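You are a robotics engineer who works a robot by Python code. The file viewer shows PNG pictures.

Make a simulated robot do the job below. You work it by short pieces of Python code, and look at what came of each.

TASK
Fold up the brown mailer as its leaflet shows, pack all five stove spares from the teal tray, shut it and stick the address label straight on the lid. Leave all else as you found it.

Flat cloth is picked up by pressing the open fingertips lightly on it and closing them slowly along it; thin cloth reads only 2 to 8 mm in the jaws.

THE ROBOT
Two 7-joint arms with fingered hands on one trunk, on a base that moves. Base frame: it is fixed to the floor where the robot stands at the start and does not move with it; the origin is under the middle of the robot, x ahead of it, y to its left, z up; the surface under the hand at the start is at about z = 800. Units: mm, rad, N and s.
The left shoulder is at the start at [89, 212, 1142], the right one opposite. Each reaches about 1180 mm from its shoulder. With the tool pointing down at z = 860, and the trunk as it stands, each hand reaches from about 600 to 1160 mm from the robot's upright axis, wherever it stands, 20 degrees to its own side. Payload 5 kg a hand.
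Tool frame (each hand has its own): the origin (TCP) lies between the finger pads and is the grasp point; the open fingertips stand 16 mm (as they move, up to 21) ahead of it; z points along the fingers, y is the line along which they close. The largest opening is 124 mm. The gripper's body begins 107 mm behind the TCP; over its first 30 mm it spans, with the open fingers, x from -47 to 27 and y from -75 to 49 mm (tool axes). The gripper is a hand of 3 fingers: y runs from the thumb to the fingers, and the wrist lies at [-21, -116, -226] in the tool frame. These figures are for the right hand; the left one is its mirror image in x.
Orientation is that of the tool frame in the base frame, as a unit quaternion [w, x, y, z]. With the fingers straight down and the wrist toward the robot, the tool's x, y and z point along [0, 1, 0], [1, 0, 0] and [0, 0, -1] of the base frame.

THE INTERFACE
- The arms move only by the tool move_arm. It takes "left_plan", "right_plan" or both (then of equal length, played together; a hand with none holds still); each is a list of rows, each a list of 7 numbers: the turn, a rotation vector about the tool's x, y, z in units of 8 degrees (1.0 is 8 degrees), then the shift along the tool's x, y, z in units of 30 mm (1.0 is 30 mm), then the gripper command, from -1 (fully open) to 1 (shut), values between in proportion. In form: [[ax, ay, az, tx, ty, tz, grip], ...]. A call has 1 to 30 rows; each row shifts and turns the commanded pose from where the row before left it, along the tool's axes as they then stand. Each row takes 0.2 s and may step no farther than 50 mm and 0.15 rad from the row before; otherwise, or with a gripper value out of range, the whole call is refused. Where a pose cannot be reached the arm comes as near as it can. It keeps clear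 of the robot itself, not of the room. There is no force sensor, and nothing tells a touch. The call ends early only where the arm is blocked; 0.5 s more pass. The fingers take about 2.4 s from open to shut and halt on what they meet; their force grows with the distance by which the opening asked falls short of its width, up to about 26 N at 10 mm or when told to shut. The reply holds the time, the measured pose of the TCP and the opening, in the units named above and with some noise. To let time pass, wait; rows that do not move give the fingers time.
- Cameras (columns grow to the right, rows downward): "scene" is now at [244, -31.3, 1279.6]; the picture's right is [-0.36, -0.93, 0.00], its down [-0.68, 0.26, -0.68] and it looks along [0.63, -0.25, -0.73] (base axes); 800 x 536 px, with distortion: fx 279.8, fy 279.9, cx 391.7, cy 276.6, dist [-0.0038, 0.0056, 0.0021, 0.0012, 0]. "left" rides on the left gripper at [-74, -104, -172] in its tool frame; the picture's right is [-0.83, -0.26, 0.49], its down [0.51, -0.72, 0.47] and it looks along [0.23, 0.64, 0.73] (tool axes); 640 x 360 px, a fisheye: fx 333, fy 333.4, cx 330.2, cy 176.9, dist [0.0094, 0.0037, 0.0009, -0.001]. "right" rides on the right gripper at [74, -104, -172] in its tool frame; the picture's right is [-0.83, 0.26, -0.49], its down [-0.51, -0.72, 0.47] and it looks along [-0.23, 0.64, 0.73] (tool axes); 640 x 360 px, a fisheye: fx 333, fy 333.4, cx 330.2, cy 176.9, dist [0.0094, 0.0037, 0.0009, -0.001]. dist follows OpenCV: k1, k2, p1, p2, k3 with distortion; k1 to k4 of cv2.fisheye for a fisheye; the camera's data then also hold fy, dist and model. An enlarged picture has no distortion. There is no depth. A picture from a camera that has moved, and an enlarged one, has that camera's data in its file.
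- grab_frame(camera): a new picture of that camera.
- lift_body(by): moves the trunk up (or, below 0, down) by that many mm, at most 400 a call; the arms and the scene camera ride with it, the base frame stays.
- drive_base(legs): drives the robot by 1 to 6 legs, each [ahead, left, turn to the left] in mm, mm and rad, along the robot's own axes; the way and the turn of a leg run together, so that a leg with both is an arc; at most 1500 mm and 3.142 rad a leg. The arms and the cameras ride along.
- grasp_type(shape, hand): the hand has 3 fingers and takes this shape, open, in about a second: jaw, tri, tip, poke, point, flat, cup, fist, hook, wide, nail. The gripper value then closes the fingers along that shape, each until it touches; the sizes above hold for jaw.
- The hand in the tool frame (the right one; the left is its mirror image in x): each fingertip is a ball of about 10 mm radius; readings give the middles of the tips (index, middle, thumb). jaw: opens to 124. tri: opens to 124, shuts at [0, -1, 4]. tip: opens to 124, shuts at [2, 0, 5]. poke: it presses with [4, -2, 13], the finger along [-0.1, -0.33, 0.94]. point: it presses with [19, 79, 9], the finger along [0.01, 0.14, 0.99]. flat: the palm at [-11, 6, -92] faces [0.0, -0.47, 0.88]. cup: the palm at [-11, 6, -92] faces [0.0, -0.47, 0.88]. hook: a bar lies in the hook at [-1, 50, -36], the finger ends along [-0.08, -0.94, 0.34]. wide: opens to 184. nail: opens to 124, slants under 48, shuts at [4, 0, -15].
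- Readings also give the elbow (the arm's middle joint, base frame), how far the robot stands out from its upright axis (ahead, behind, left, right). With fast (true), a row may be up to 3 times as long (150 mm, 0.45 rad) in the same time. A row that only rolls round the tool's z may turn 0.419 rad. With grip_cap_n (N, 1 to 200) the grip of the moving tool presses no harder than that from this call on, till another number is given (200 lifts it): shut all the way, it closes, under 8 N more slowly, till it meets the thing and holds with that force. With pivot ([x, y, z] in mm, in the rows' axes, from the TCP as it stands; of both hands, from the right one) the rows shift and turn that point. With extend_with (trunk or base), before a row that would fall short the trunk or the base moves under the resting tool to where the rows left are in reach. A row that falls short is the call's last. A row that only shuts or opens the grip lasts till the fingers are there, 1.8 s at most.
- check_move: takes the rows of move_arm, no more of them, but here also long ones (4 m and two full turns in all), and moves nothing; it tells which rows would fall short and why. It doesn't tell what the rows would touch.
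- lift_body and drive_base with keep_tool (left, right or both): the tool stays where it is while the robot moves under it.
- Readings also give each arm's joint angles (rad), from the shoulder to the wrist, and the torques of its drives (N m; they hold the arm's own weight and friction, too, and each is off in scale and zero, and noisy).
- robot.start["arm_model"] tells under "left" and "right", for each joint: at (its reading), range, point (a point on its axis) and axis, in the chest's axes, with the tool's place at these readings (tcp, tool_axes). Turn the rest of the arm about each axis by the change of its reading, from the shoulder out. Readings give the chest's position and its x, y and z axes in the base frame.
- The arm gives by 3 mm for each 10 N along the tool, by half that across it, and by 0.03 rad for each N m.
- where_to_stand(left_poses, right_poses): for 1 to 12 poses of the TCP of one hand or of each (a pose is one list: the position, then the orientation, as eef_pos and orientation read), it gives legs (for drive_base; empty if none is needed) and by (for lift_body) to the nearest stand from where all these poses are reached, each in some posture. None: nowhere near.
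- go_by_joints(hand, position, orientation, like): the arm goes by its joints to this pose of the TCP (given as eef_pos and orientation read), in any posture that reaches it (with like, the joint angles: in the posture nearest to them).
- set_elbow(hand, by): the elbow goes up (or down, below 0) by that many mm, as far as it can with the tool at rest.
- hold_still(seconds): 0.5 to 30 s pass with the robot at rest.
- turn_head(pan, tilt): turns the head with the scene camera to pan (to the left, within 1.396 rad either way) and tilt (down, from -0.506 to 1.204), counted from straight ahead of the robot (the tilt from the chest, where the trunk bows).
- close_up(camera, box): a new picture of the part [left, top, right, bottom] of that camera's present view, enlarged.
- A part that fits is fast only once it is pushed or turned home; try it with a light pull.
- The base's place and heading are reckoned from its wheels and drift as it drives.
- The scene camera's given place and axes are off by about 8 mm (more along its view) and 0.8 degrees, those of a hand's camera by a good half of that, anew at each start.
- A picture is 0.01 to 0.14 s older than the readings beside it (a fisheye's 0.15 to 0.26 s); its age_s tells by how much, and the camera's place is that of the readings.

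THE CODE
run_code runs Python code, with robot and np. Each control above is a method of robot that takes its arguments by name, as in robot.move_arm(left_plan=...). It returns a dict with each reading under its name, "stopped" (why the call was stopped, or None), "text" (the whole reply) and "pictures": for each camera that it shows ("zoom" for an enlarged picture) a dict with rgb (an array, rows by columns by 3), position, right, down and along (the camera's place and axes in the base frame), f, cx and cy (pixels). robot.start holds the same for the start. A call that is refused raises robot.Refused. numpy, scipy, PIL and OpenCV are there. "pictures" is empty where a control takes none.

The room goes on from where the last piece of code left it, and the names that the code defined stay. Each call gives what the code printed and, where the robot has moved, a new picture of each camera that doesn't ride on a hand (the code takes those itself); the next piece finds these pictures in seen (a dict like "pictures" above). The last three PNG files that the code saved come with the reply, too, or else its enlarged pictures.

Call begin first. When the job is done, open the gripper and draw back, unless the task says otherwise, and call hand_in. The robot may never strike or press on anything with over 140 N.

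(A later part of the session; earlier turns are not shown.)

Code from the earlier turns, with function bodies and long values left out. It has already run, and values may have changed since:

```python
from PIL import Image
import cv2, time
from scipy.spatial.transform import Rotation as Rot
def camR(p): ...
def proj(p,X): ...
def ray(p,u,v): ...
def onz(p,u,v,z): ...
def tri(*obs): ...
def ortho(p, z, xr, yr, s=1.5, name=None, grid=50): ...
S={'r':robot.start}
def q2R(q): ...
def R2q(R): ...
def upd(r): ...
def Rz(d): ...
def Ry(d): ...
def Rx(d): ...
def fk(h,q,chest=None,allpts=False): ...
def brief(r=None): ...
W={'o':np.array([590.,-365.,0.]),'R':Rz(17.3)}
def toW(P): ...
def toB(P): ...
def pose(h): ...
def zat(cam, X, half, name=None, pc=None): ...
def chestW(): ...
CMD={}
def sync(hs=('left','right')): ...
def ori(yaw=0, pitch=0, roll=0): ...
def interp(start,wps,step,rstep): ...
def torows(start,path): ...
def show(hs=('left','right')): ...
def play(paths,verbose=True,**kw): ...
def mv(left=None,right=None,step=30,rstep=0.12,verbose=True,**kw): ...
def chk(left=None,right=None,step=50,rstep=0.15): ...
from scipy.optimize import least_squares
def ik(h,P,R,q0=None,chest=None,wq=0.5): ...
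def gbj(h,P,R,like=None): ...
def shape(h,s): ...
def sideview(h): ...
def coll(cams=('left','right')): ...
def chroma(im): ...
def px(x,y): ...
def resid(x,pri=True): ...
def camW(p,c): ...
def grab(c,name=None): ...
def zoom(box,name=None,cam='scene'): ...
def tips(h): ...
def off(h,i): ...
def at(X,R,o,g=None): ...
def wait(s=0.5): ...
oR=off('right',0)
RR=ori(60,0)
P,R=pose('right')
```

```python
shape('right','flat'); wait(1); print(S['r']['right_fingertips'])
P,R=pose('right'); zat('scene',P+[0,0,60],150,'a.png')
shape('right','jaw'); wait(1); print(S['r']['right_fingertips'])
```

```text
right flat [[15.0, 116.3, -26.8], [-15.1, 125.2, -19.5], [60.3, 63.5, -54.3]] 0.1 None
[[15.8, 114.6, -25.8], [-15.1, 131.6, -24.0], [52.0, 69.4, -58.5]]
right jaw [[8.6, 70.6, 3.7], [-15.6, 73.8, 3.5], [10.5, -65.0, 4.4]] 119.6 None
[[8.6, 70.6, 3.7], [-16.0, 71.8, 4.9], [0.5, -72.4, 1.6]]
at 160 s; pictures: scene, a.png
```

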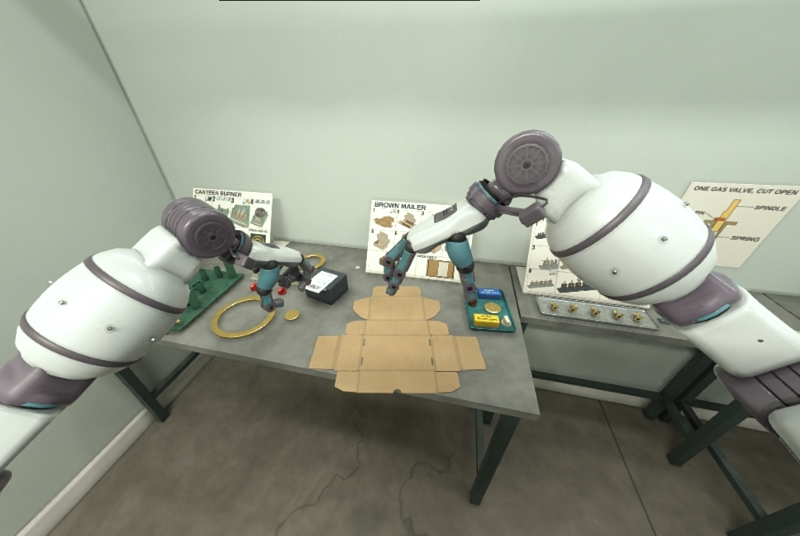

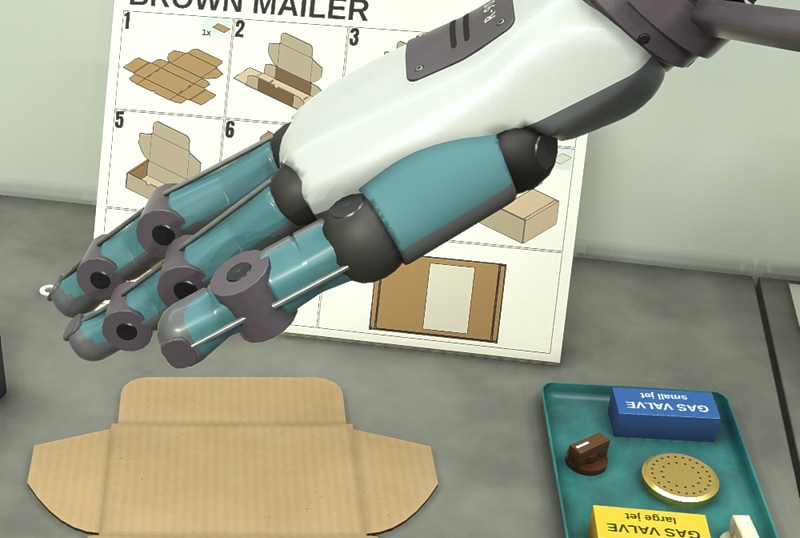

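```python
mv(right=(None,None,1.)); wait(.5); print(S['r']['right_fingertips'])
RR=ori(60,0)
mv(right=[([10,-65,900],RR),([10,-65,825],RR)])
for z in (820,818,816,815):
    mv(right=([10,-65,z],RR),verbose=False); wait(0.5)
    print(z,tips('right')[:,2],pose('right')[0]-CMD['right'][0],S['r']['right_fingertips'],S['r']['right_joint torques'])
oL=off('left',2); RL=ori(0,30)
chk(left=[at([-175,75,900],RL,oL),at([-175,75,787],RL,oL)])
mv(left=[at([-175,75,900],RL,oL),at([-165,75,787],RL,oL)]); print(tips('left'))
zat('scene',[-60,0,820],220,'a.png')
```

```text
R P [-149.1  -61.3 1151. ] err [ 0.9 -1.3  1. ] aerr [ 0.   0.1 -0. ] w 0.1 jaw elb [-350. -504. 1150.] q [ 1.49  0.72 -0.79  1.99  1.59 -1.49 -0.24]
[[4.1, 5.8, 4.8], [-15.8, 1.3, 3.2], [-2.1, -5.3, 1.2]]
R P [  9.9 -66.4 826. ] err [-0.1 -1.4  1. ] aerr [ 0.   0.  -0.2] w 0.1 jaw elb [-380. -444. 1030.] q [ 1.21  0.59 -0.95  1.52  1.18 -1.06 -0.37]
820 [815.71 817.27 819.3 ] [ 0.26 -1.09  0.5 ] [[4.1, 5.8, 4.8], [-15.8, 1.3, 3.2], [-2.1, -5.3, 1.2]] [41.39, 6.83, 14.53, 10.88, 0.75, 1.37, 0.13]
818 [815.31 816.87 818.9 ] [0.07 0.01 2.1 ] [[4.1, 5.8, 4.8], [-15.8, 1.3, 3.2], [-2.1, -5.3, 1.2]] [41.19, 6.23, 14.42, 10.79, 0.77, 1.31, 0.22]
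816 [813.91 815.5  817.49] [0.4  0.75 2.7 ] [[4.1, 5.8, 4.8], [-15.8, 1.3, 3.2], [-2.1, -5.3, 1.2]] [38.97, 6.62, 12.51, 9.58, 0.63, 1.04, 0.12]
815 [813.91 815.5  817.49] [0.52 0.82 3.7 ] [[4.1, 5.8, 4.8], [-15.8, 1.3, 3.2], [-2.1, -5.3, 1.2]] [37.65, 6.42, 11.7, 9.28, 0.51, 0.89, 0.09]
every row is in reach
left fingertips at the last pose, as now bent (base frame): [[451.0, -318.0, 819.0], [395.0, -318.0, 838.0], [394.0, -335.0, 787.0]]
L P [-126.2   76.2  790.1] err [ 1.7 -2.  -0.4] aerr [ 0.2 -0.2 -0.3] w 47.9 nail elb [-639.  420.  869.] q [ 0.49  0.49 -0.74  2.06 -0.49 -1.03  1.02]
[[-105.31   73.06  819.31]
 [-158.1    88.35  837.15]
 [-163.33   73.21  786.41]]
at 178 s; pictures: scene, a.png
```

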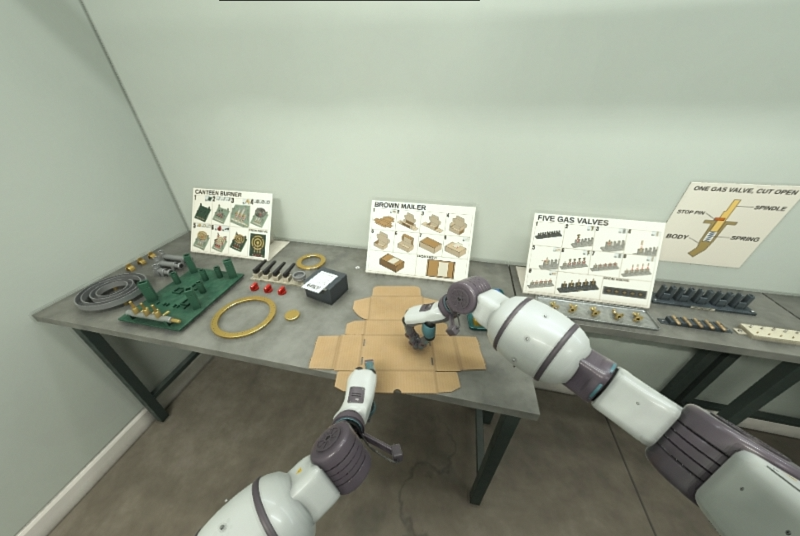

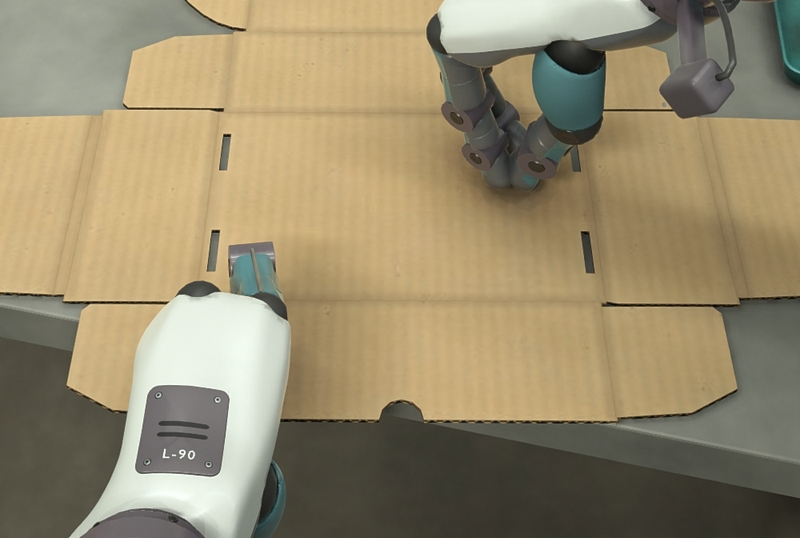

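```python
def arcF(th,s,y,r=12):
    t=np.radians(th); return np.array([-67.5-s*np.cos(t)-r*np.sin(t),y,802+s*np.sin(t)-r*np.cos(t)])
w=[at([-131,75,787],RL,oL),at([-131,75,800],RL,oL)]+[at(arcF(t,s,75),RL,oL) for t,s in((20,60),(30,57),(40,54),(50,52),(60,52))]
mv(left=w,step=8); print(tips('left'))
zat('scene',[-60,0,820],220,'a.png'); zat('right',[-90,40,830],150,'b.png')
```

```text
L P [-66.3  80.1 844.2] err [ 0.5  1.9 -0.4] aerr [ 0.1 -0.3 -0.5] w 46.4 nail elb [-580.  410.  878.] q [ 0.64  0.47 -0.72  2.04 -0.35 -1.08  0.94]
[[ -45.4    76.82  873.45]
 [ -98.16   92.34  891.2 ]
 [-104.23   77.91  841.92]]
at 181 s; pictures: scene, a.png, b.png
```

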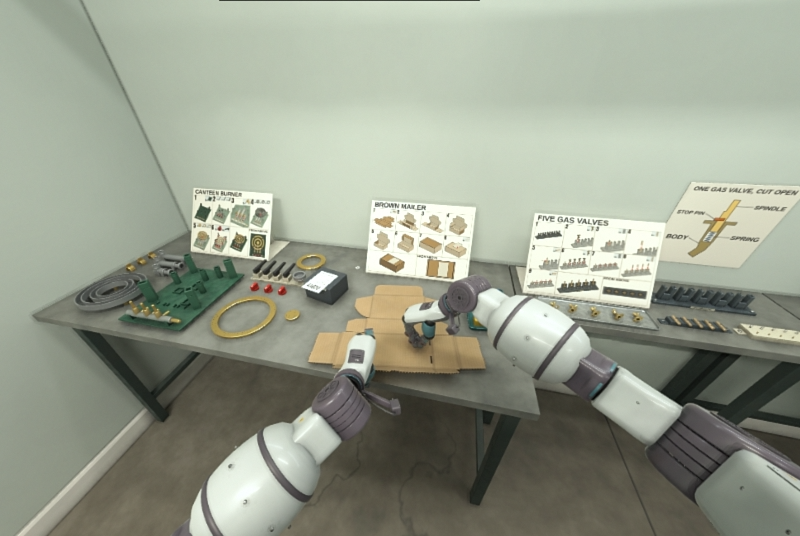

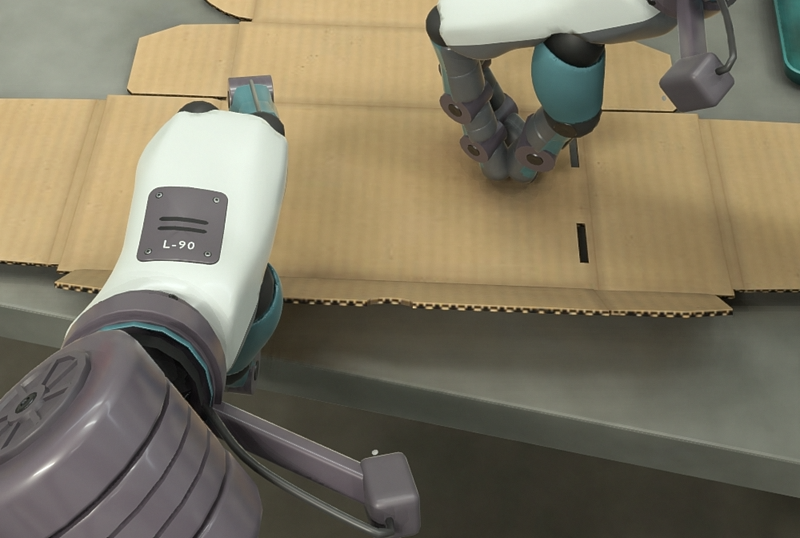

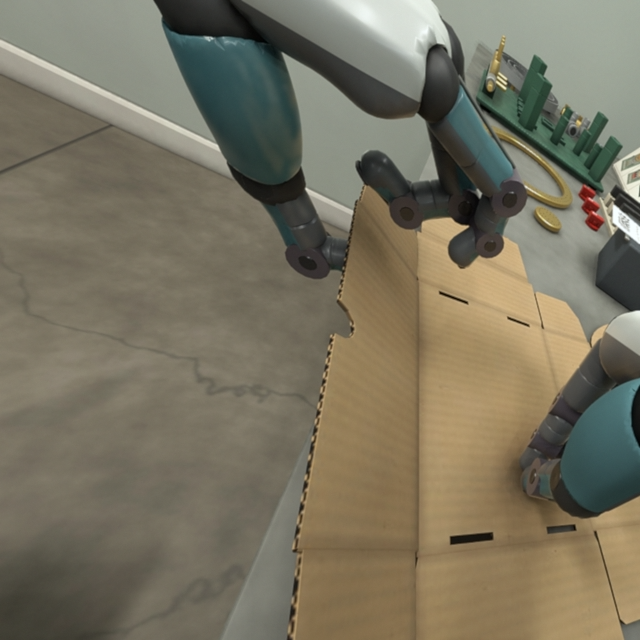

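```python
ZB=802.0
PAN={}
def addp(n,par,hp,ax,poly): PAN[n]=(par,np.array(list(hp)+[0.]),np.array(list(ax)+[0.]),np.array([list(p)+[0.] for p in poly]))
addp('base',None,(0,0),(1,0),[(-67.5,-108.5),(67.5,-108.5),(67.5,108.5),(-67.5,108.5)])
addp('F','base',(-67.5,0),(0,1),[(-67.5,-105.5),(-136,-105.5),(-136,-10),(-126,0),(-136,10),(-136,105.5),(-67.5,105.5)])
addp('B','base',(67.5,0),(0,-1),[(67.5,-105.5),(136,-105.5),(136,105.5),(67.5,105.5)])
addp('lid','B',(136,0),(0,-1),[(136,-97.5),(266,-97.5),(266,97.5),(136,97.5)])
addp('T','lid',(266,0),(0,-1),[(266,-92.5),(311,-92.5),(324,-87),(329,-74),(329,74),(324,87),(311,92.5),(266,92.5)])
for s,n in((1,'l'),(-1,'r')):
    addp('eF'+n,'F',(0,105.5*s),(s,0),[(-70,105.5*s),(-70,164*s),(-74,167.5*s),(-118,167.5*s),(-131.5,143*s),(-134,105.5*s)])
    addp('eB'+n,'B',(0,105.5*s),(s,0),[(70,105.5*s),(70,164*s),(74,167.5*s),(118,167.5*s),(131.5,143*s),(134,105.5*s)])
    addp('S'+n,'base',(0,108.5*s),(s,0),[(-68,108.5*s),(-68,177.5*s),(68,177.5*s),(68,108.5*s)])
    addp('U'+n,'S'+n,(0,177.5*s),(s,0),[(-64,177.5*s),(-64,184.5*s),(64,184.5*s),(64,177.5*s)])
    addp('I'+n,'U'+n,(0,184.5*s),(s,0),[(-64,184.5*s),(-61,251.5*s),(-47,251.5*s),(-46,254.5*s),(-24,254.5*s),(-23,251.5*s),(23,251.5*s),(24,254.5*s),(46,254.5*s),(47,251.5*s),(61,251.5*s),(64,184.5*s)])
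    addp('D'+n,'lid',(0,97.5*s),(s,0),[(138,97.5*s),(141,112*s),(150,127*s),(168,143*s),(194,157.5*s),(239,157.5*s),(259,97.5*s)])
    for k,xx in(('a',35),('b',-35)):
        addp('slot'+n+k,'base',(0,0),(1,0),[(xx-14,99.5*s),(xx+14,99.5*s),(xx+14,104*s),(xx-14,104*s)])
BX={'x':0.,'y':0.,'yaw':0.}
def ptf(n,st):
    par,hp,ax,poly=PAN[n]
    if par is None: return Rz(st['yaw']),np.array([st['x'],st['y'],ZB])
    R,t=ptf(par,st); Ri=Rot.from_rotvec(ax*np.radians(st.get(n,0.))).as_matrix()
    return R@Ri,R@(hp-Ri@hp)+t
def pp(n,x,y,z=0.,st=None):
    R,t=ptf(n,st or BX); return R@np.array([x,y,z])+t
def bw(x,y,z): return Rz(BX['yaw'])@np.array([x,y,0.])+np.array([BX['x'],BX['y'],z])
def wb(P): 
    q=Rz(-BX['yaw'])@(np.asarray(P,float)-[BX['x'],BX['y'],0]); return q
def draw(p,name=None,st=None,only=None):
    st=st or BX; im=p['rgb'].copy(); ov=im.copy()
    for n in PAN:
        if only and n not in only: continue
        R,t=ptf(n,st); X=PAN[n][3]@R.T+t
        X=np.vstack([np.linspace(X[i],X[(i+1)%len(X)],6) for i in range(len(X))])
        uv=proj(p,X)
        if np.isfinite(uv).all() and np.abs(uv).max()<1e4: cv2.polylines(ov,[np.round(uv*16).astype(np.int32)],True,(0,60,255),1,cv2.LINE_AA,4)
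    im=cv2.addWeighted(im,.45,ov,.55,0)
    if name: Image.fromarray(im).save(name)
    return im
def fit(obs,keys,apply=True):
    # obs: (picture,u,v,panel,x,y)
    def f(v):
        st=dict(BX); st.update(zip(keys,v)); o=[]
        for p,u,vv,n,x,y in obs:
            X=pp(n,x,y,0,st); o+=list(np.cross(ray(p,u,vv),X-p['position']))
        return np.array(o)
    s=least_squares(f,[BX.get(k,0.) for k in keys])
    print({k:round(float(a),1) for k,a in zip(keys,s.x)},'res',np.linalg.norm(s.fun.reshape(-1,3),axis=1))
    if apply: BX.update(zip(keys,map(float,s.x)))
p1=zat('scene',[-60,0,820],220)
fit([(p1,582,243,'base',-35,-101.7),(p1,697,114,'Sr',68,-177.5),(p1,108,96,'Sl',68,177.5),(p1,598,311,'F',-136,-105.5)],['x','y','yaw','F'])
mv(left=[at(arcF(t,s,75)+[4,0,0],RL,oL) for t,s in((50,56),(35,60),(20,64))],step=8); wait(1)
p2=zat('scene',[-30,0,820],260); draw(p2,'a.png'); p3=zat('right',[-90,40,830],150); draw(p3,'b.png')
```

```text
{'x': 7.1, 'y': 2.3, 'yaw': -2.2, 'F': 48.2} res [3.25 1.76 1.94 3.04]
L P [-88.5  78.  815.1] err [ 2.1 -0.2 -1. ] aerr [ 0.1 -0.2 -0.3] w 46.3 nail elb [-605.  417.  873.] q [ 0.58  0.48 -0.73  2.04 -0.41 -1.05  0.98]
at 184 s; pictures: scene, a.png, b.png
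```

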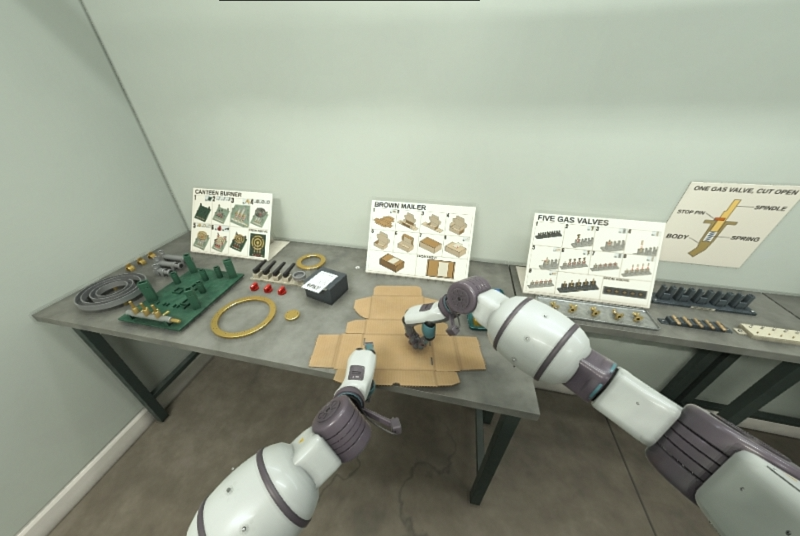

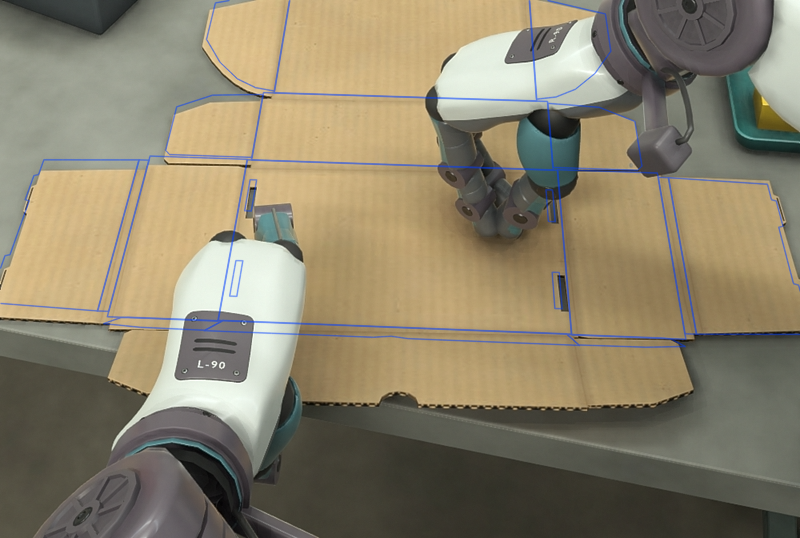

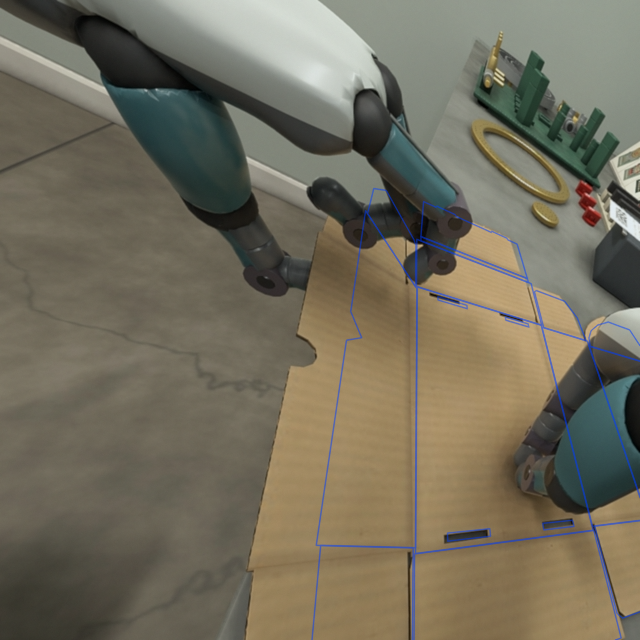

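```python
mv(left=[at([-131,75,795],RL,oL),at([-135,75,787],RL,oL),at([-160,75,787],RL,oL)],step=8); wait(1)
BX['F']=0
p2=zat('scene',[-30,0,820],260); draw(p2,'a.png'); p3=zat('right',[-90,40,830],150); draw(p3,'b.png')
```

```text
L P [-121.1   78.3  789.9] err [ 1.8  0.1 -0.6] aerr [ 0.1 -0.2 -0.3] w 47.2 nail elb [-638.  419.  867.] q [ 0.5   0.49 -0.74  2.06 -0.48 -1.02  1.02]
at 187 s; pictures: scene, a.png, b.png
```

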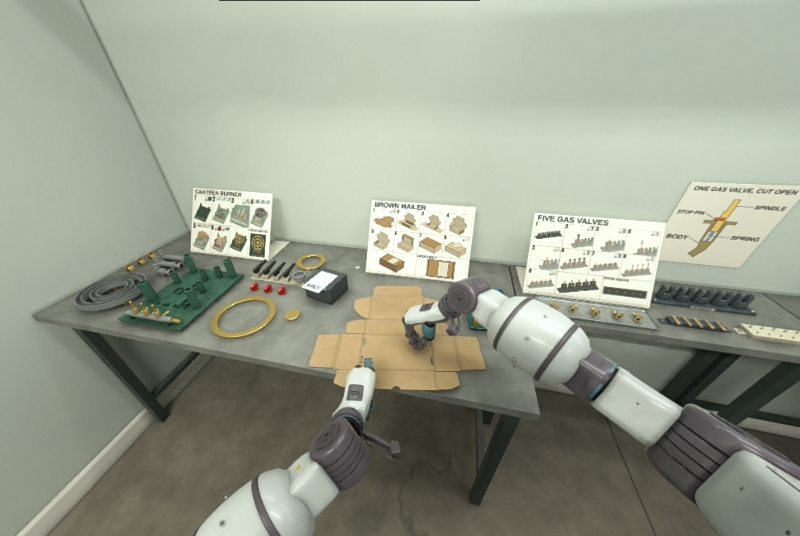

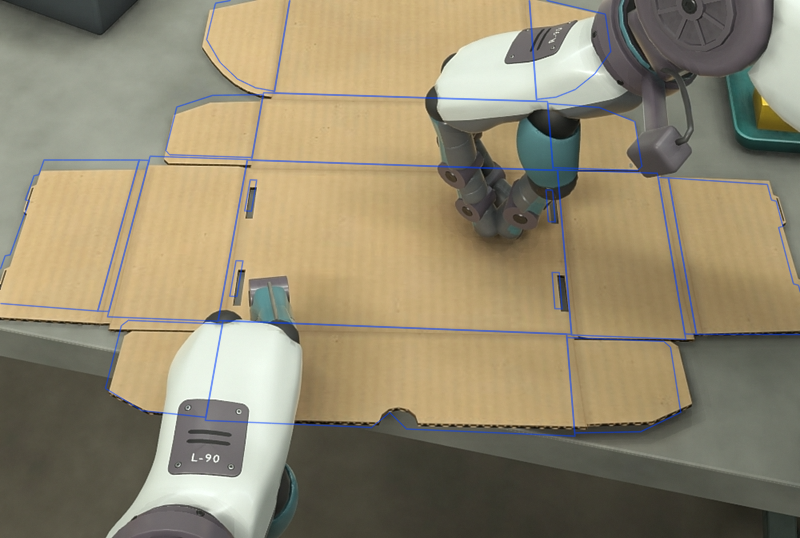

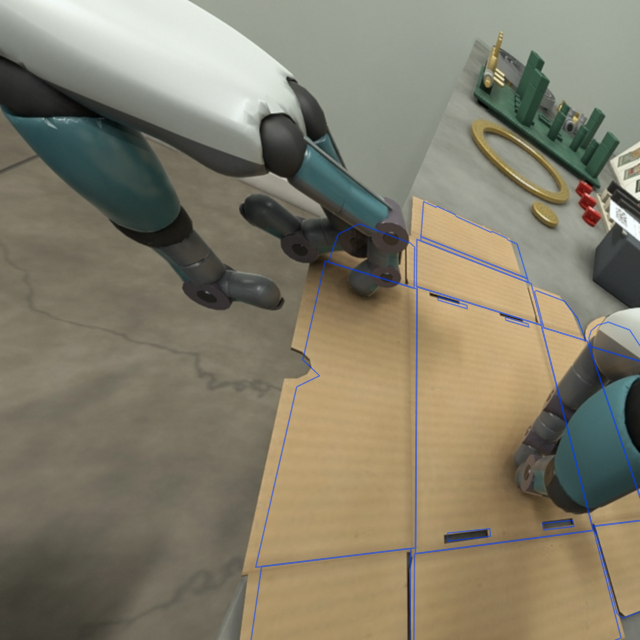

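```python
fit([(p2,562,293,'base',-35,-101.7),(p2,250,203,'base',35,101.7),(p2,239,287,'base',-35,101.7),(p2,573,428,'F',-136,-105.5),(p3,468,537,'base',-35,-101.7),(p3,244,572,'F',-136,-105.5)],['x','y','yaw','F'])
RR=ori(90,12)
mv(right=[([10,-65,850],None),([8,-5,850],RR),([8,-5,822],RR)])
def press(h,d=2.5,maxn=14,dz=1.5):
    for i in range(maxn):
        P,R=CMD[h]; mv(**{h:(P-[0,0,dz],R)},verbose=False)
        e=pose(h)[0][2]-CMD[h][0][2]
        if e>d: break
    print('press',h,'cmd',CMD[h][0],'e',round(e,1),'tips',tips(h).round(1).tolist())
press('right',3.3)
def arcF(th,s,y,r=12):
    t=np.radians(th); return bw(-67.5-s*np.cos(t)-r*np.sin(t),y,802+s*np.sin(t)-r*np.cos(t))
w=[at([-131,75,787],RL,oL),at([-130,75,800],RL,oL)]+[at(arcF(t,s,75),RL,oL) for t,s in((20,60),(30,57),(40,54),(50,54),(60,54),(70,54),(80,54),(90,54))]
mv(left=w,step=8); print(tips('left'))
BX['F']=90
p2=zat('scene',[-30,0,820],260); draw(p2,'a.png'); p3=zat('right',[-50,40,830],150); draw(p3,'b.png')
```

```text
{'x': 3.1, 'y': 1.7, 'yaw': -1.4, 'F': 7.7} res [2.11 1.57 2.09 4.18 1.65 0.15]
R P [  9.5  -5.  823.7] err [1.5 0.  1.7] aerr [ 0.  -0.2  0.1] w 0.1 jaw elb [-353. -388. 1014.] q [ 1.23  0.45 -0.89  1.26  1.62 -1.18 -1.12]
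press right cmd [  8.  -5. 816.] e 3.8 tips [[4.1, 1.6, 816.3], [24.0, -3.1, 817.0], [10.3, -10.0, 817.5]]
L P [-35.7  81.9 858.1] err [ 1.7  0.  -1.4] aerr [ 0.2 -0.2 -0.2] w 46.7 nail elb [-551.  408.  887.] q [ 0.7   0.46 -0.71  2.   -0.29 -1.08  0.91]
[[-14.85  79.6  888.62]
 [-67.56  94.95 903.47]
 [-74.2   79.19 855.62]]
at 196 s; pictures: scene, a.png, b.png
```

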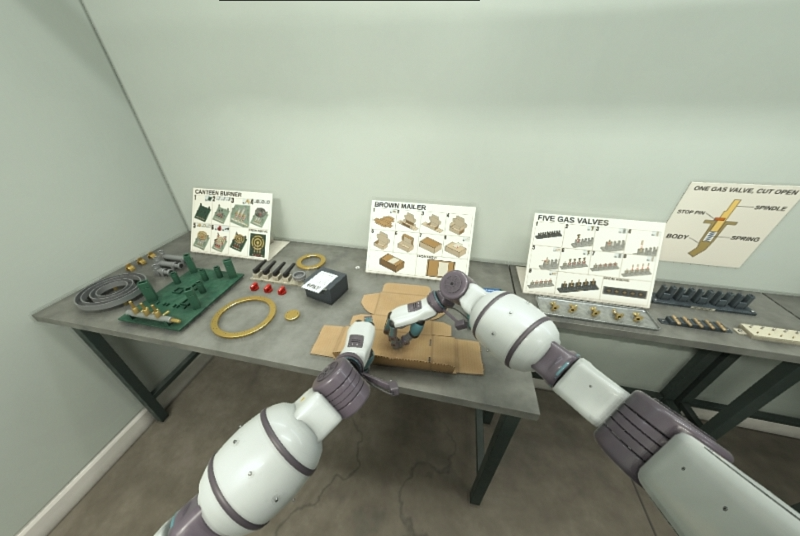

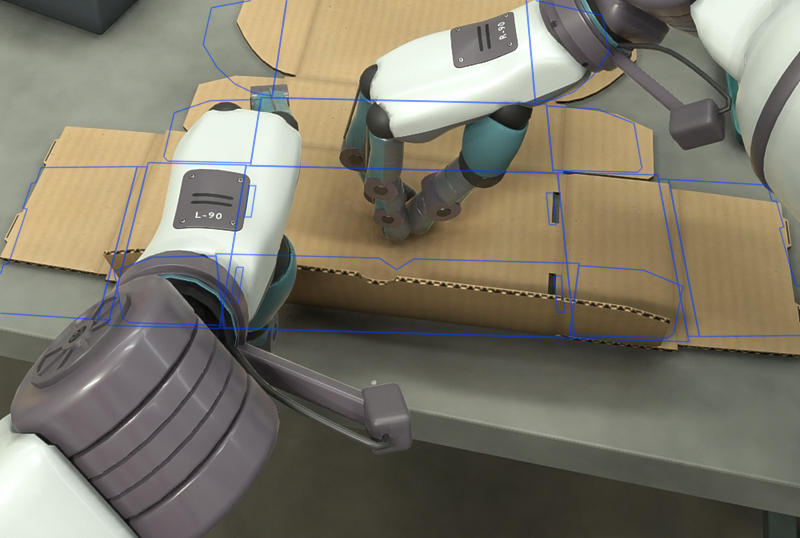

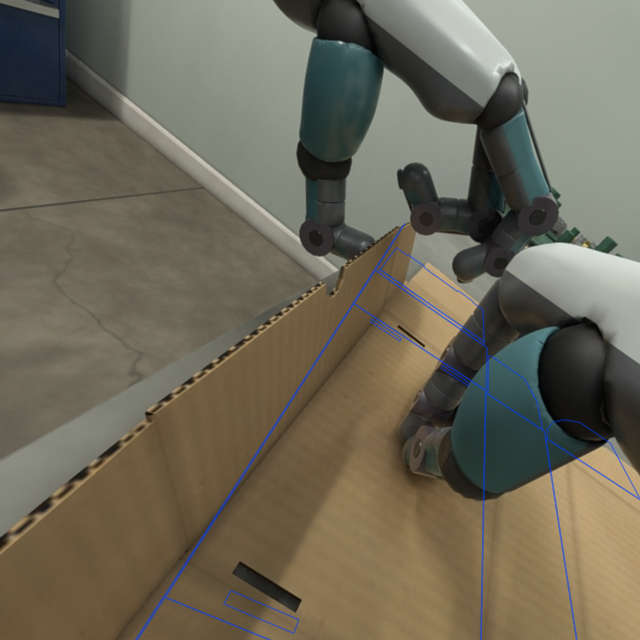

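```python
fit([(p2,552,283,'base',-35,-101.7),(p2,557,207,'base',35,-101.7),(p2,65,128,'Il',61,251.5),(p2,562,299,'F',-136,-105.5),(p3,266,587,'base',-35,-101.7),(p3,410,335,'base',-35,101.7),(p3,152,412,'F',-136,-105.5)],['x','y','yaw','F'])
mv(left=[at([-110,75,845],RL,oL),at([-150,75,845],RL,oL),at([-180,90,900],RL,oL)],step=8); wait(1)
BX['F']=35
p2=zat('scene',[-30,0,820],260); draw(p2,'a.png'); p3=zat('right',[-50,40,830],150); draw(p3,'b.png')
```

```text
{'x': 13.9, 'y': 3.1, 'yaw': -7.8, 'F': 69.2} res [6.59 2.92 1.41 2.24 2.69 5.33 4.52]
L P [-140.7   93.3  904. ] err [2.2 0.1 0.5] aerr [-0.  -0.2 -0.2] w 47.9 nail elb [-607.  444.  884.] q [ 0.57  0.55 -0.7   2.29 -0.32 -1.24  0.9 ]
at 202 s; pictures: scene, a.png, b.png
```

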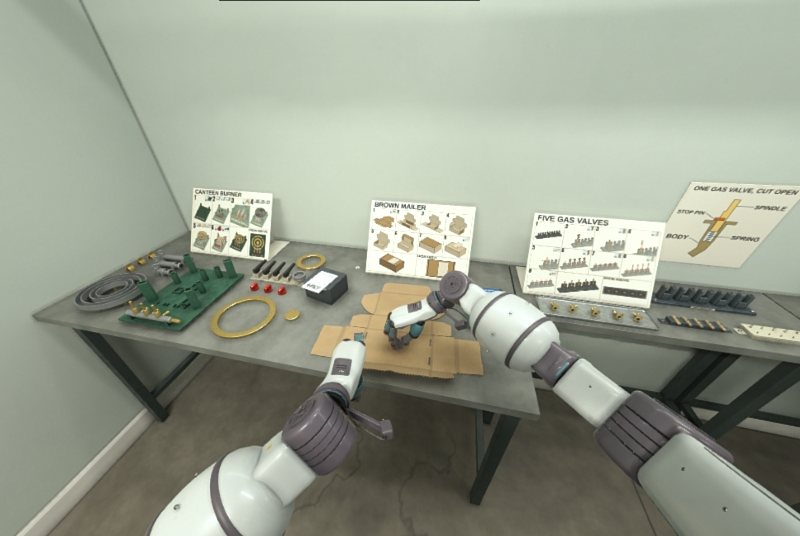

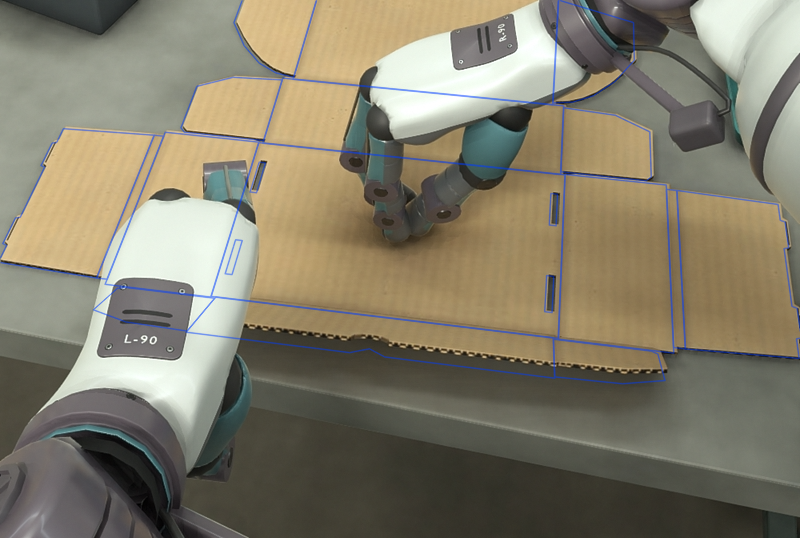

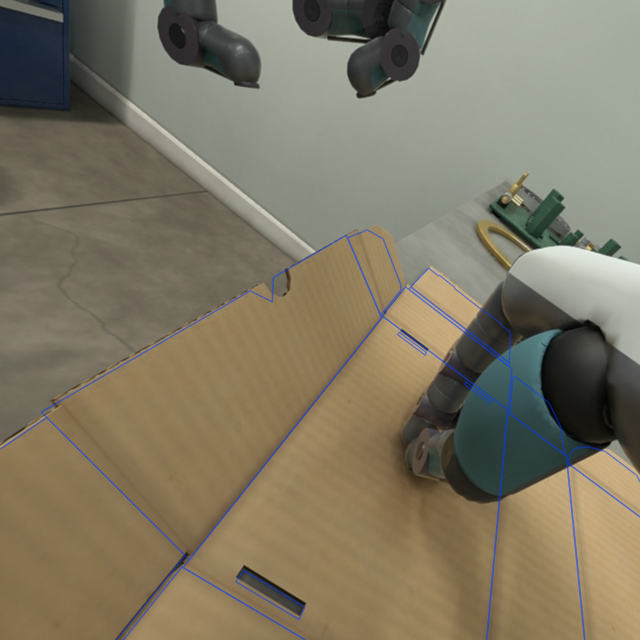

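```python
fit([(p2,551,293,'base',-35,-101.7),(p2,555,208,'base',35,-101.7),(p2,259,177,'base',35,101.7),(p2,65,128,'Il',61,251.5),(p2,555,366,'F',-136,-105.5),(p3,272,592,'base',-35,-101.7),(p3,413,342,'base',-35,101.7),(p3,55,402,'F',-136,-105.5)],['x','y','yaw','F'])
def bo(yaw=0,pitch=0,roll=0): return ori(yaw+BX['yaw'],pitch,roll)
RR=bo(90,12)
mv(right=[(CMD['right'][0]+[0,0,25],None),(bw(25,-3,840),RR),(bw(25,-3,821),RR)])
press('right',4)
shape('left','jaw'); wait(.5); mv(left=(None,None,1.)); wait(.5); print(S['r']['left_fingertips'])
RL=bo(0,45); oL=np.array([4,5,5.])
mv(left=[at(bw(-170,0,880),RL,oL),at(bw(-150,0,835),RL,oL)])
p2=zat('scene',[-30,0,820],260); draw(p2,'a.png'); p3=zat('right',[-80,0,830],150); draw(p3,'b.png')
```

```text
{'x': 13.9, 'y': 2.8, 'yaw': -8.1, 'F': 40.9} res [1.37 1.36 0.59 0.76 0.19 1.05 1.57 1.68]
R P [ 38.5  -3.7 822. ] err [0.2 0.  1. ] aerr [-0.  -0.   0.4] w 0.1 jaw elb [-351. -377. 1017.] q [ 1.23  0.43 -0.87  1.24  1.56 -1.1  -1.02]
press right cmd [ 38.28  -3.72 815.  ] e 4.6 tips [[35.9, 3.3, 816.1], [55.1, -3.9, 816.6], [41.2, -9.7, 817.0]]
left jaw [[-7.8, 68.9, 3.4], [15.1, 62.8, 4.4], [-1.6, -71.5, 2.8]] 113.2 None
L P [-140.4   94.5  905.2] err [2.4 1.3 1.7] aerr [ 0.1 -0.3 -0.2] w 0.3 jaw elb [-608.  443.  887.] q [ 0.57  0.55 -0.7   2.28 -0.32 -1.24  0.9 ]
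[[-7.9, 5.2, 5.4], [13.5, 1.9, 2.6], [0.4, -6.3, 2.1]]
L P [-141.5   22.   834. ] err [ 0.6  1.2 -1. ] aerr [0.  0.1 0.1] w 0.3 jaw elb [-666.  409.  860.] q [ 0.44  0.47 -0.78  2.09 -0.8  -0.81  1.16]
at 214 s; pictures: scene, a.png, b.png
```

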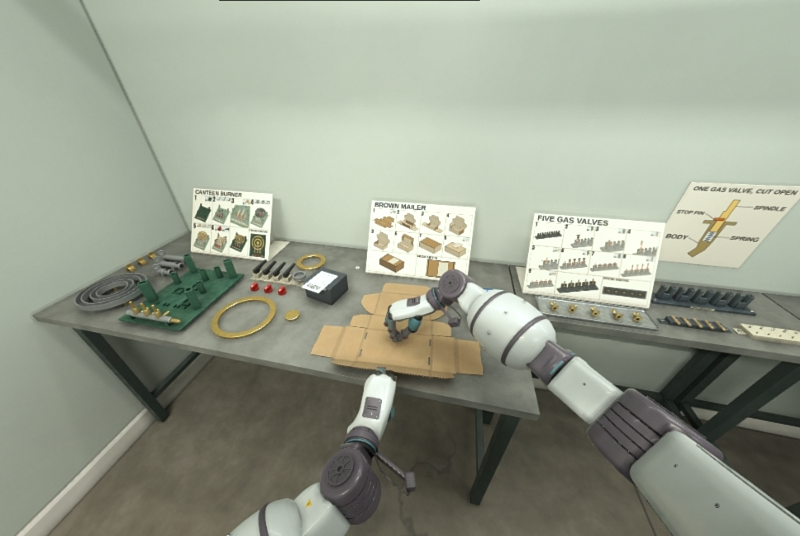

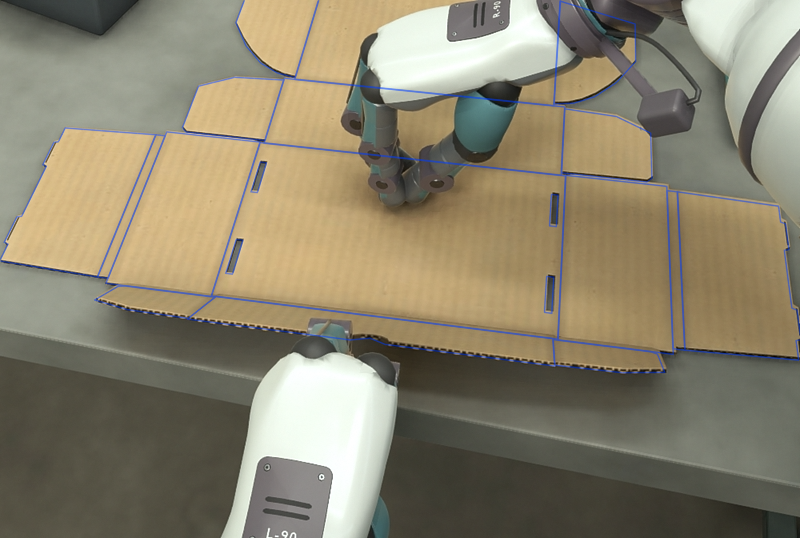

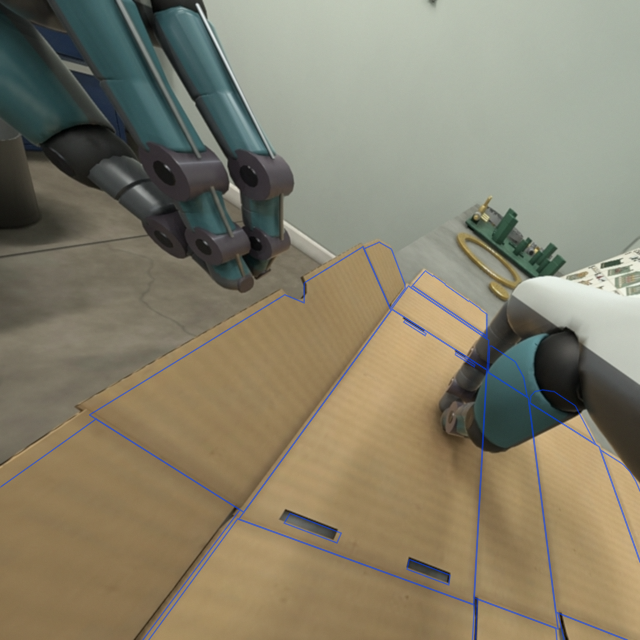

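```python
w=[at(arcF(t,s,0,13),RL,oL) for t,s in((33,56),(45,54),(60,52),(75,50),(90,50),(100,50),(110,50),(120,50),(128,50))]
mv(left=w,step=8); wait(.5); print(tips('left'))
BX['F']=128
p2=zat('scene',[-30,0,820],260); draw(p2,'a.png'); p3=zat('right',[-40,0,830],150); draw(p3,'b.png')
mv(left=[at(arcF(t,s,0,13),RL,oL) for t,s in((110,50),(90,50),(70,52),(60,54))],step=8); wait(1)
BX['F']=90
p4=zat('right',[-40,0,830],150); draw(p4,'c.png')
```

```text
L P [-38.6   6.9 853.3] err [1.5 0.5 3.9] aerr [-0.2  0.1  0. ] w 0.3 jaw elb [-573.  378.  868.] q [ 0.63  0.4  -0.78  1.92 -0.66 -0.79  1.11]
[[-32.83  -1.35 852.71]
 [-33.92  21.32 851.5 ]
 [-41.41   7.72 847.46]]
L P [-93.7  15.9 843.9] err [4.6 1.3 1.6] aerr [-0.   0.1  0.1] w 0.3 jaw elb [-625.  395.  862.] q [ 0.52  0.44 -0.78  2.02 -0.73 -0.81  1.13]
at 222 s; pictures: scene, a.png, b.png, c.png
```

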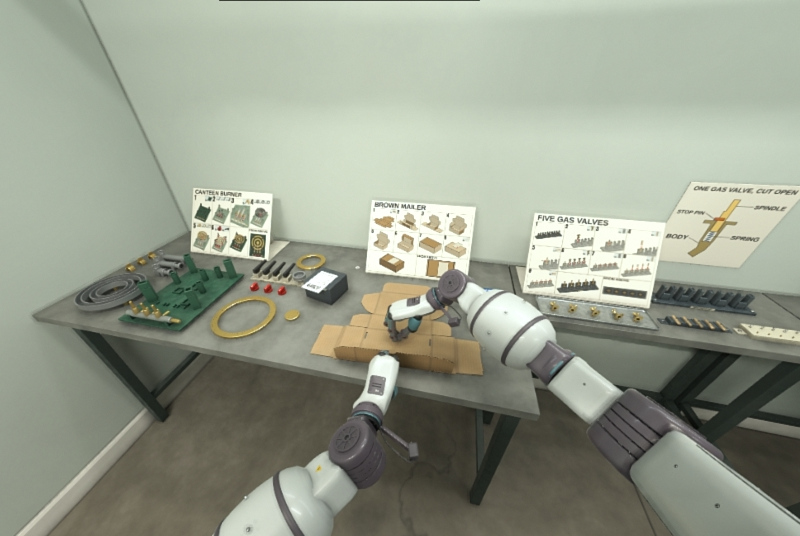

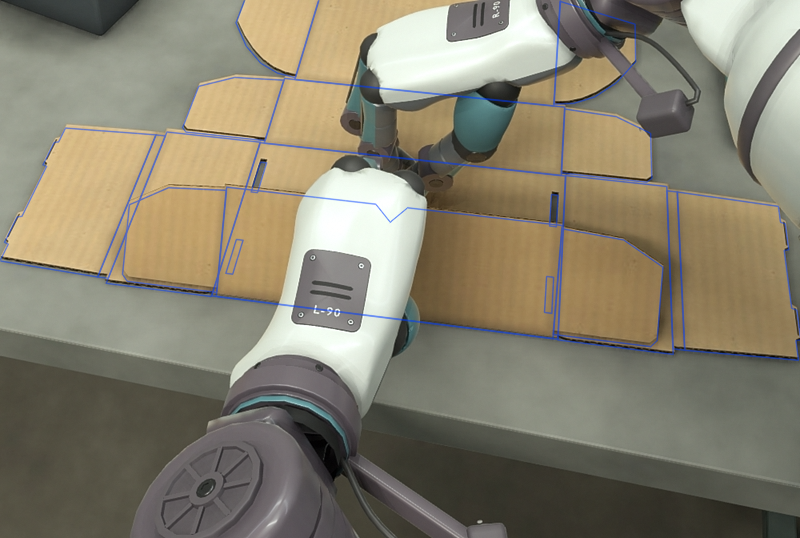

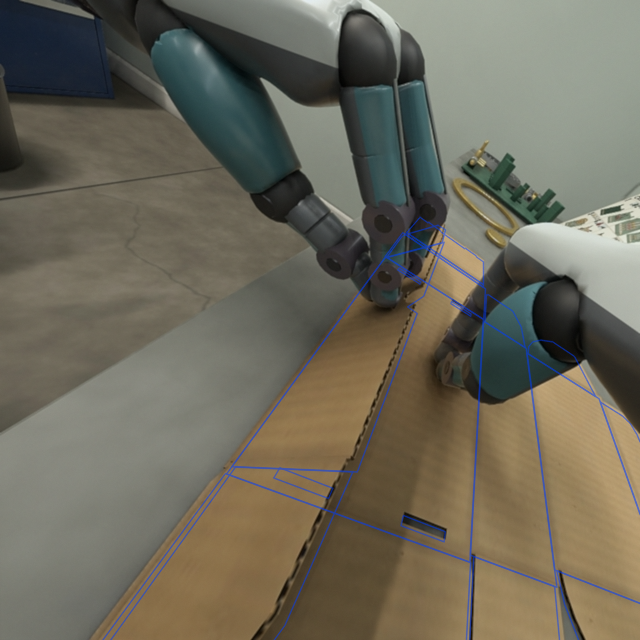

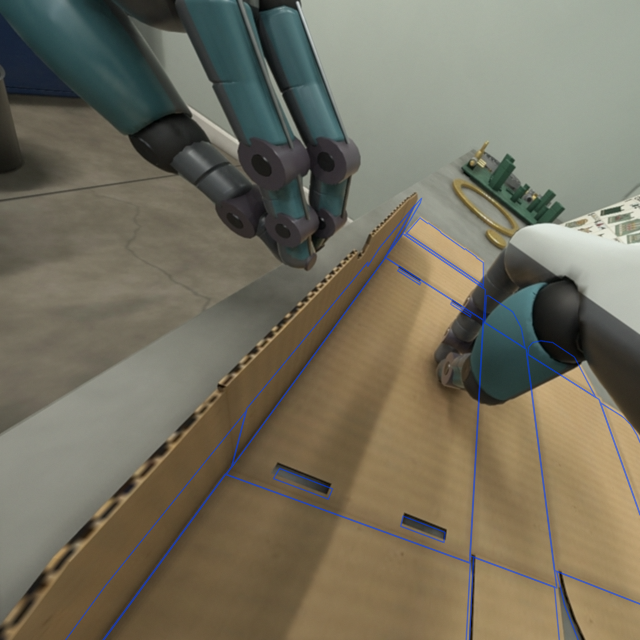

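```python
fit([(p4,303,479,'base',-35,-101.7),(p4,424,528,'base',35,-101.7),(p4,410,275,'base',-35,101.7),(p4,224,388,'F',-136,-105.5)],['x','y','yaw','F'],apply=False)
wait(15); p5=zat('right',[-40,0,830],150); draw(p5,'a.png')
w=[at(arcF(t,s,0,13),RL,oL) for t,s in((75,50),(90,50),(100,50),(110,50),(120,50),(130,50),(139,50))]
mv(left=w,step=8); wait(.5); print(tips('left'))
BX['F']=137
p3=zat('right',[-40,0,830],150); draw(p3,'b.png')
mv(left=[at(arcF(t,s,0,13),RL,oL) for t,s in((120,50),(110,50),(90,50),(70,52),(60,54))],step=8); wait(1)
BX['F']=90
p4=zat('right',[-40,0,830],150); draw(p4,'c.png')
```

```text
{'x': 14.1, 'y': 4.3, 'yaw': -8.5, 'F': 83.4} res [0.6  1.36 0.99 0.64]
L P [-31.    6.1 847.6] err [0.5 1.  3. ] aerr [-0.1  0.1 -0.1] w 0.3 jaw elb [-575.  372.  864.] q [ 0.64  0.39 -0.77  1.89 -0.66 -0.77  1.11]
[[-25.24  -2.1  846.9 ]
 [-26.27  20.58 845.72]
 [-33.65   7.99 841.8 ]]
L P [-96.7  14.9 842.8] err [1.6 0.3 0.5] aerr [-0.   0.1  0.1] w 0.3 jaw elb [-628.  396.  861.] q [ 0.52  0.44 -0.78  2.02 -0.73 -0.81  1.13]
at 245 s; pictures: scene, a.png, b.png, c.png
```

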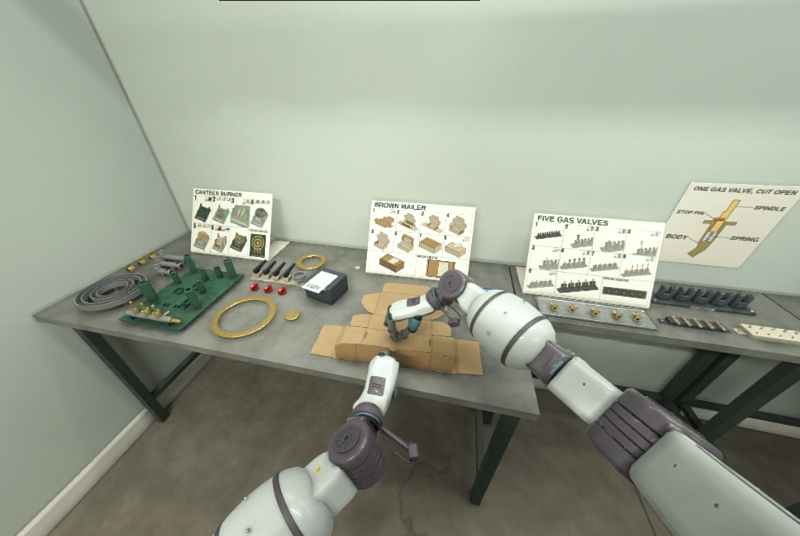

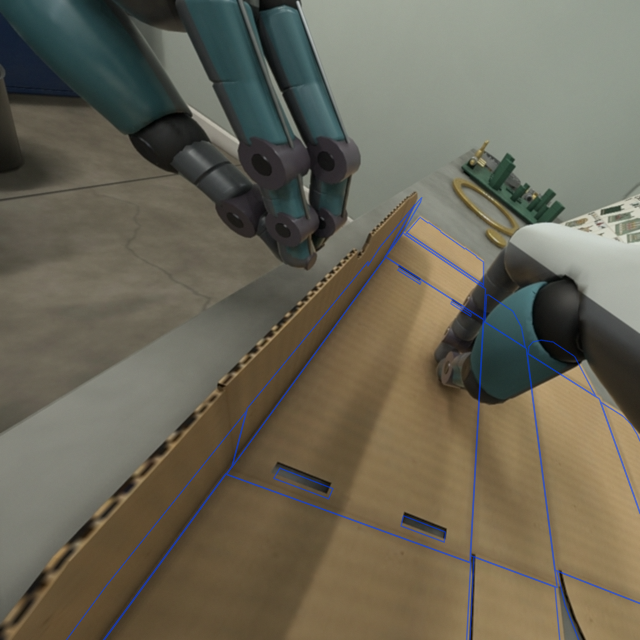

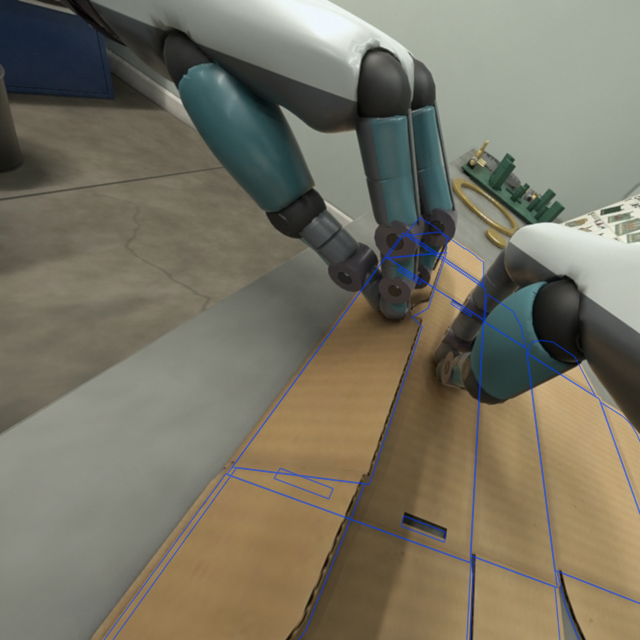

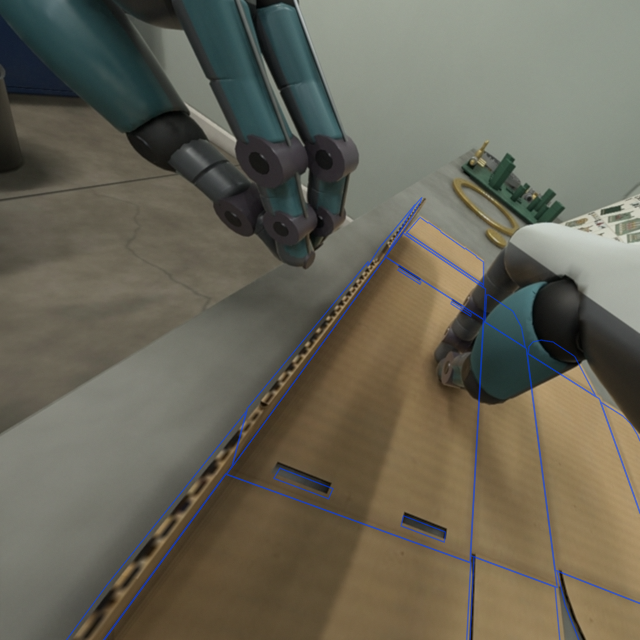

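```python
mv(left=[(CMD['left'][0]+[-30,0,100],None),([-100,260,1050],ori(-45,0))],right=[(CMD['right'][0]+[0,0,120],None),([-100,-260,1050],ori(45,0))])
tgt=toB(bw(-560,0,0)); x0,y0,h0=S['r']['robot x, y, heading']; d=Rz(-np.degrees(h0))@(tgt-[x0,y0,0]); dh=np.radians(16.8+BX['yaw'])-h0
print(d,dh)
r=upd(robot.drive_base(legs=[[0,float(d[1]),0],[float(d[0]),0,0],[0,0,float(dh)]])); print(r['stopped'],r['robot x, y, heading'],r['stands out']); sync()
def recenter():
    Wold=dict(W); o=toB([BX['x'],BX['y'],0]); W['R']=W['R']@Rz(BX['yaw']); W['o']=o
    for h in CMD:
        Pb=Wold['R']@CMD[h][0]+Wold['o']; CMD[h]=(toW(Pb),W['R'].T@Wold['R']@CMD[h][1])
    BX.update(x=0.,y=0.,yaw=0.)
recenter()
upd(robot.turn_head(pan=0,tilt=0.75))
mv(left=([-40,260,1050],ori(-45,0)),right=([-40,-260,1050],ori(45,0))); wait(.5)
p2=zat('scene',[70,0,820],330); draw(p2,'a.png'); p3=zat('right',[30,0,820],260); draw(p3,'b.png'); p4=zat('left',[30,0,820],260); draw(p4,'c.png')
```

```text
L P [ -98.7  260.4 1051.5] err [1.3 0.4 1.5] aerr [ 0.2  0.1 -0. ] w 0.3 jaw elb [-497.  622. 1155.] q [ 1.29  1.05 -0.77  1.99  1.38 -1.23 -0.04]
R P [ -98.5 -260.7 1049.5] err [ 1.5 -0.7 -0.5] aerr [-0.1 -0.2  0.1] w 0.1 jaw elb [-501. -626. 1158.] q [ 1.23  1.11 -0.72  2.01  1.38 -1.21 -0.03]
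[222.81  78.19   0.  ] -0.15737758864102408
None [42.7, -436.0, 0.156] [727.0, 260.0, 711.0, 723.0]
L P [ -40.   261.9 1050.6] err [0.  1.9 0.6] aerr [0.2 0.2 0. ] w 0.3 jaw elb [-407.  677. 1226.] q [ 1.09  1.38 -0.69  2.35  1.41 -1.06  0.13]
R P [ -40.7 -259.2 1051.3] err [-0.7  0.8  1.3] aerr [0.1 0.4 0.1] w 0.1 jaw elb [-408. -677. 1226.] q [ 1.06  1.38 -0.66  2.35  1.42 -1.05  0.12]
at 256 s; pictures: scene, a.png, b.png, c.png
```

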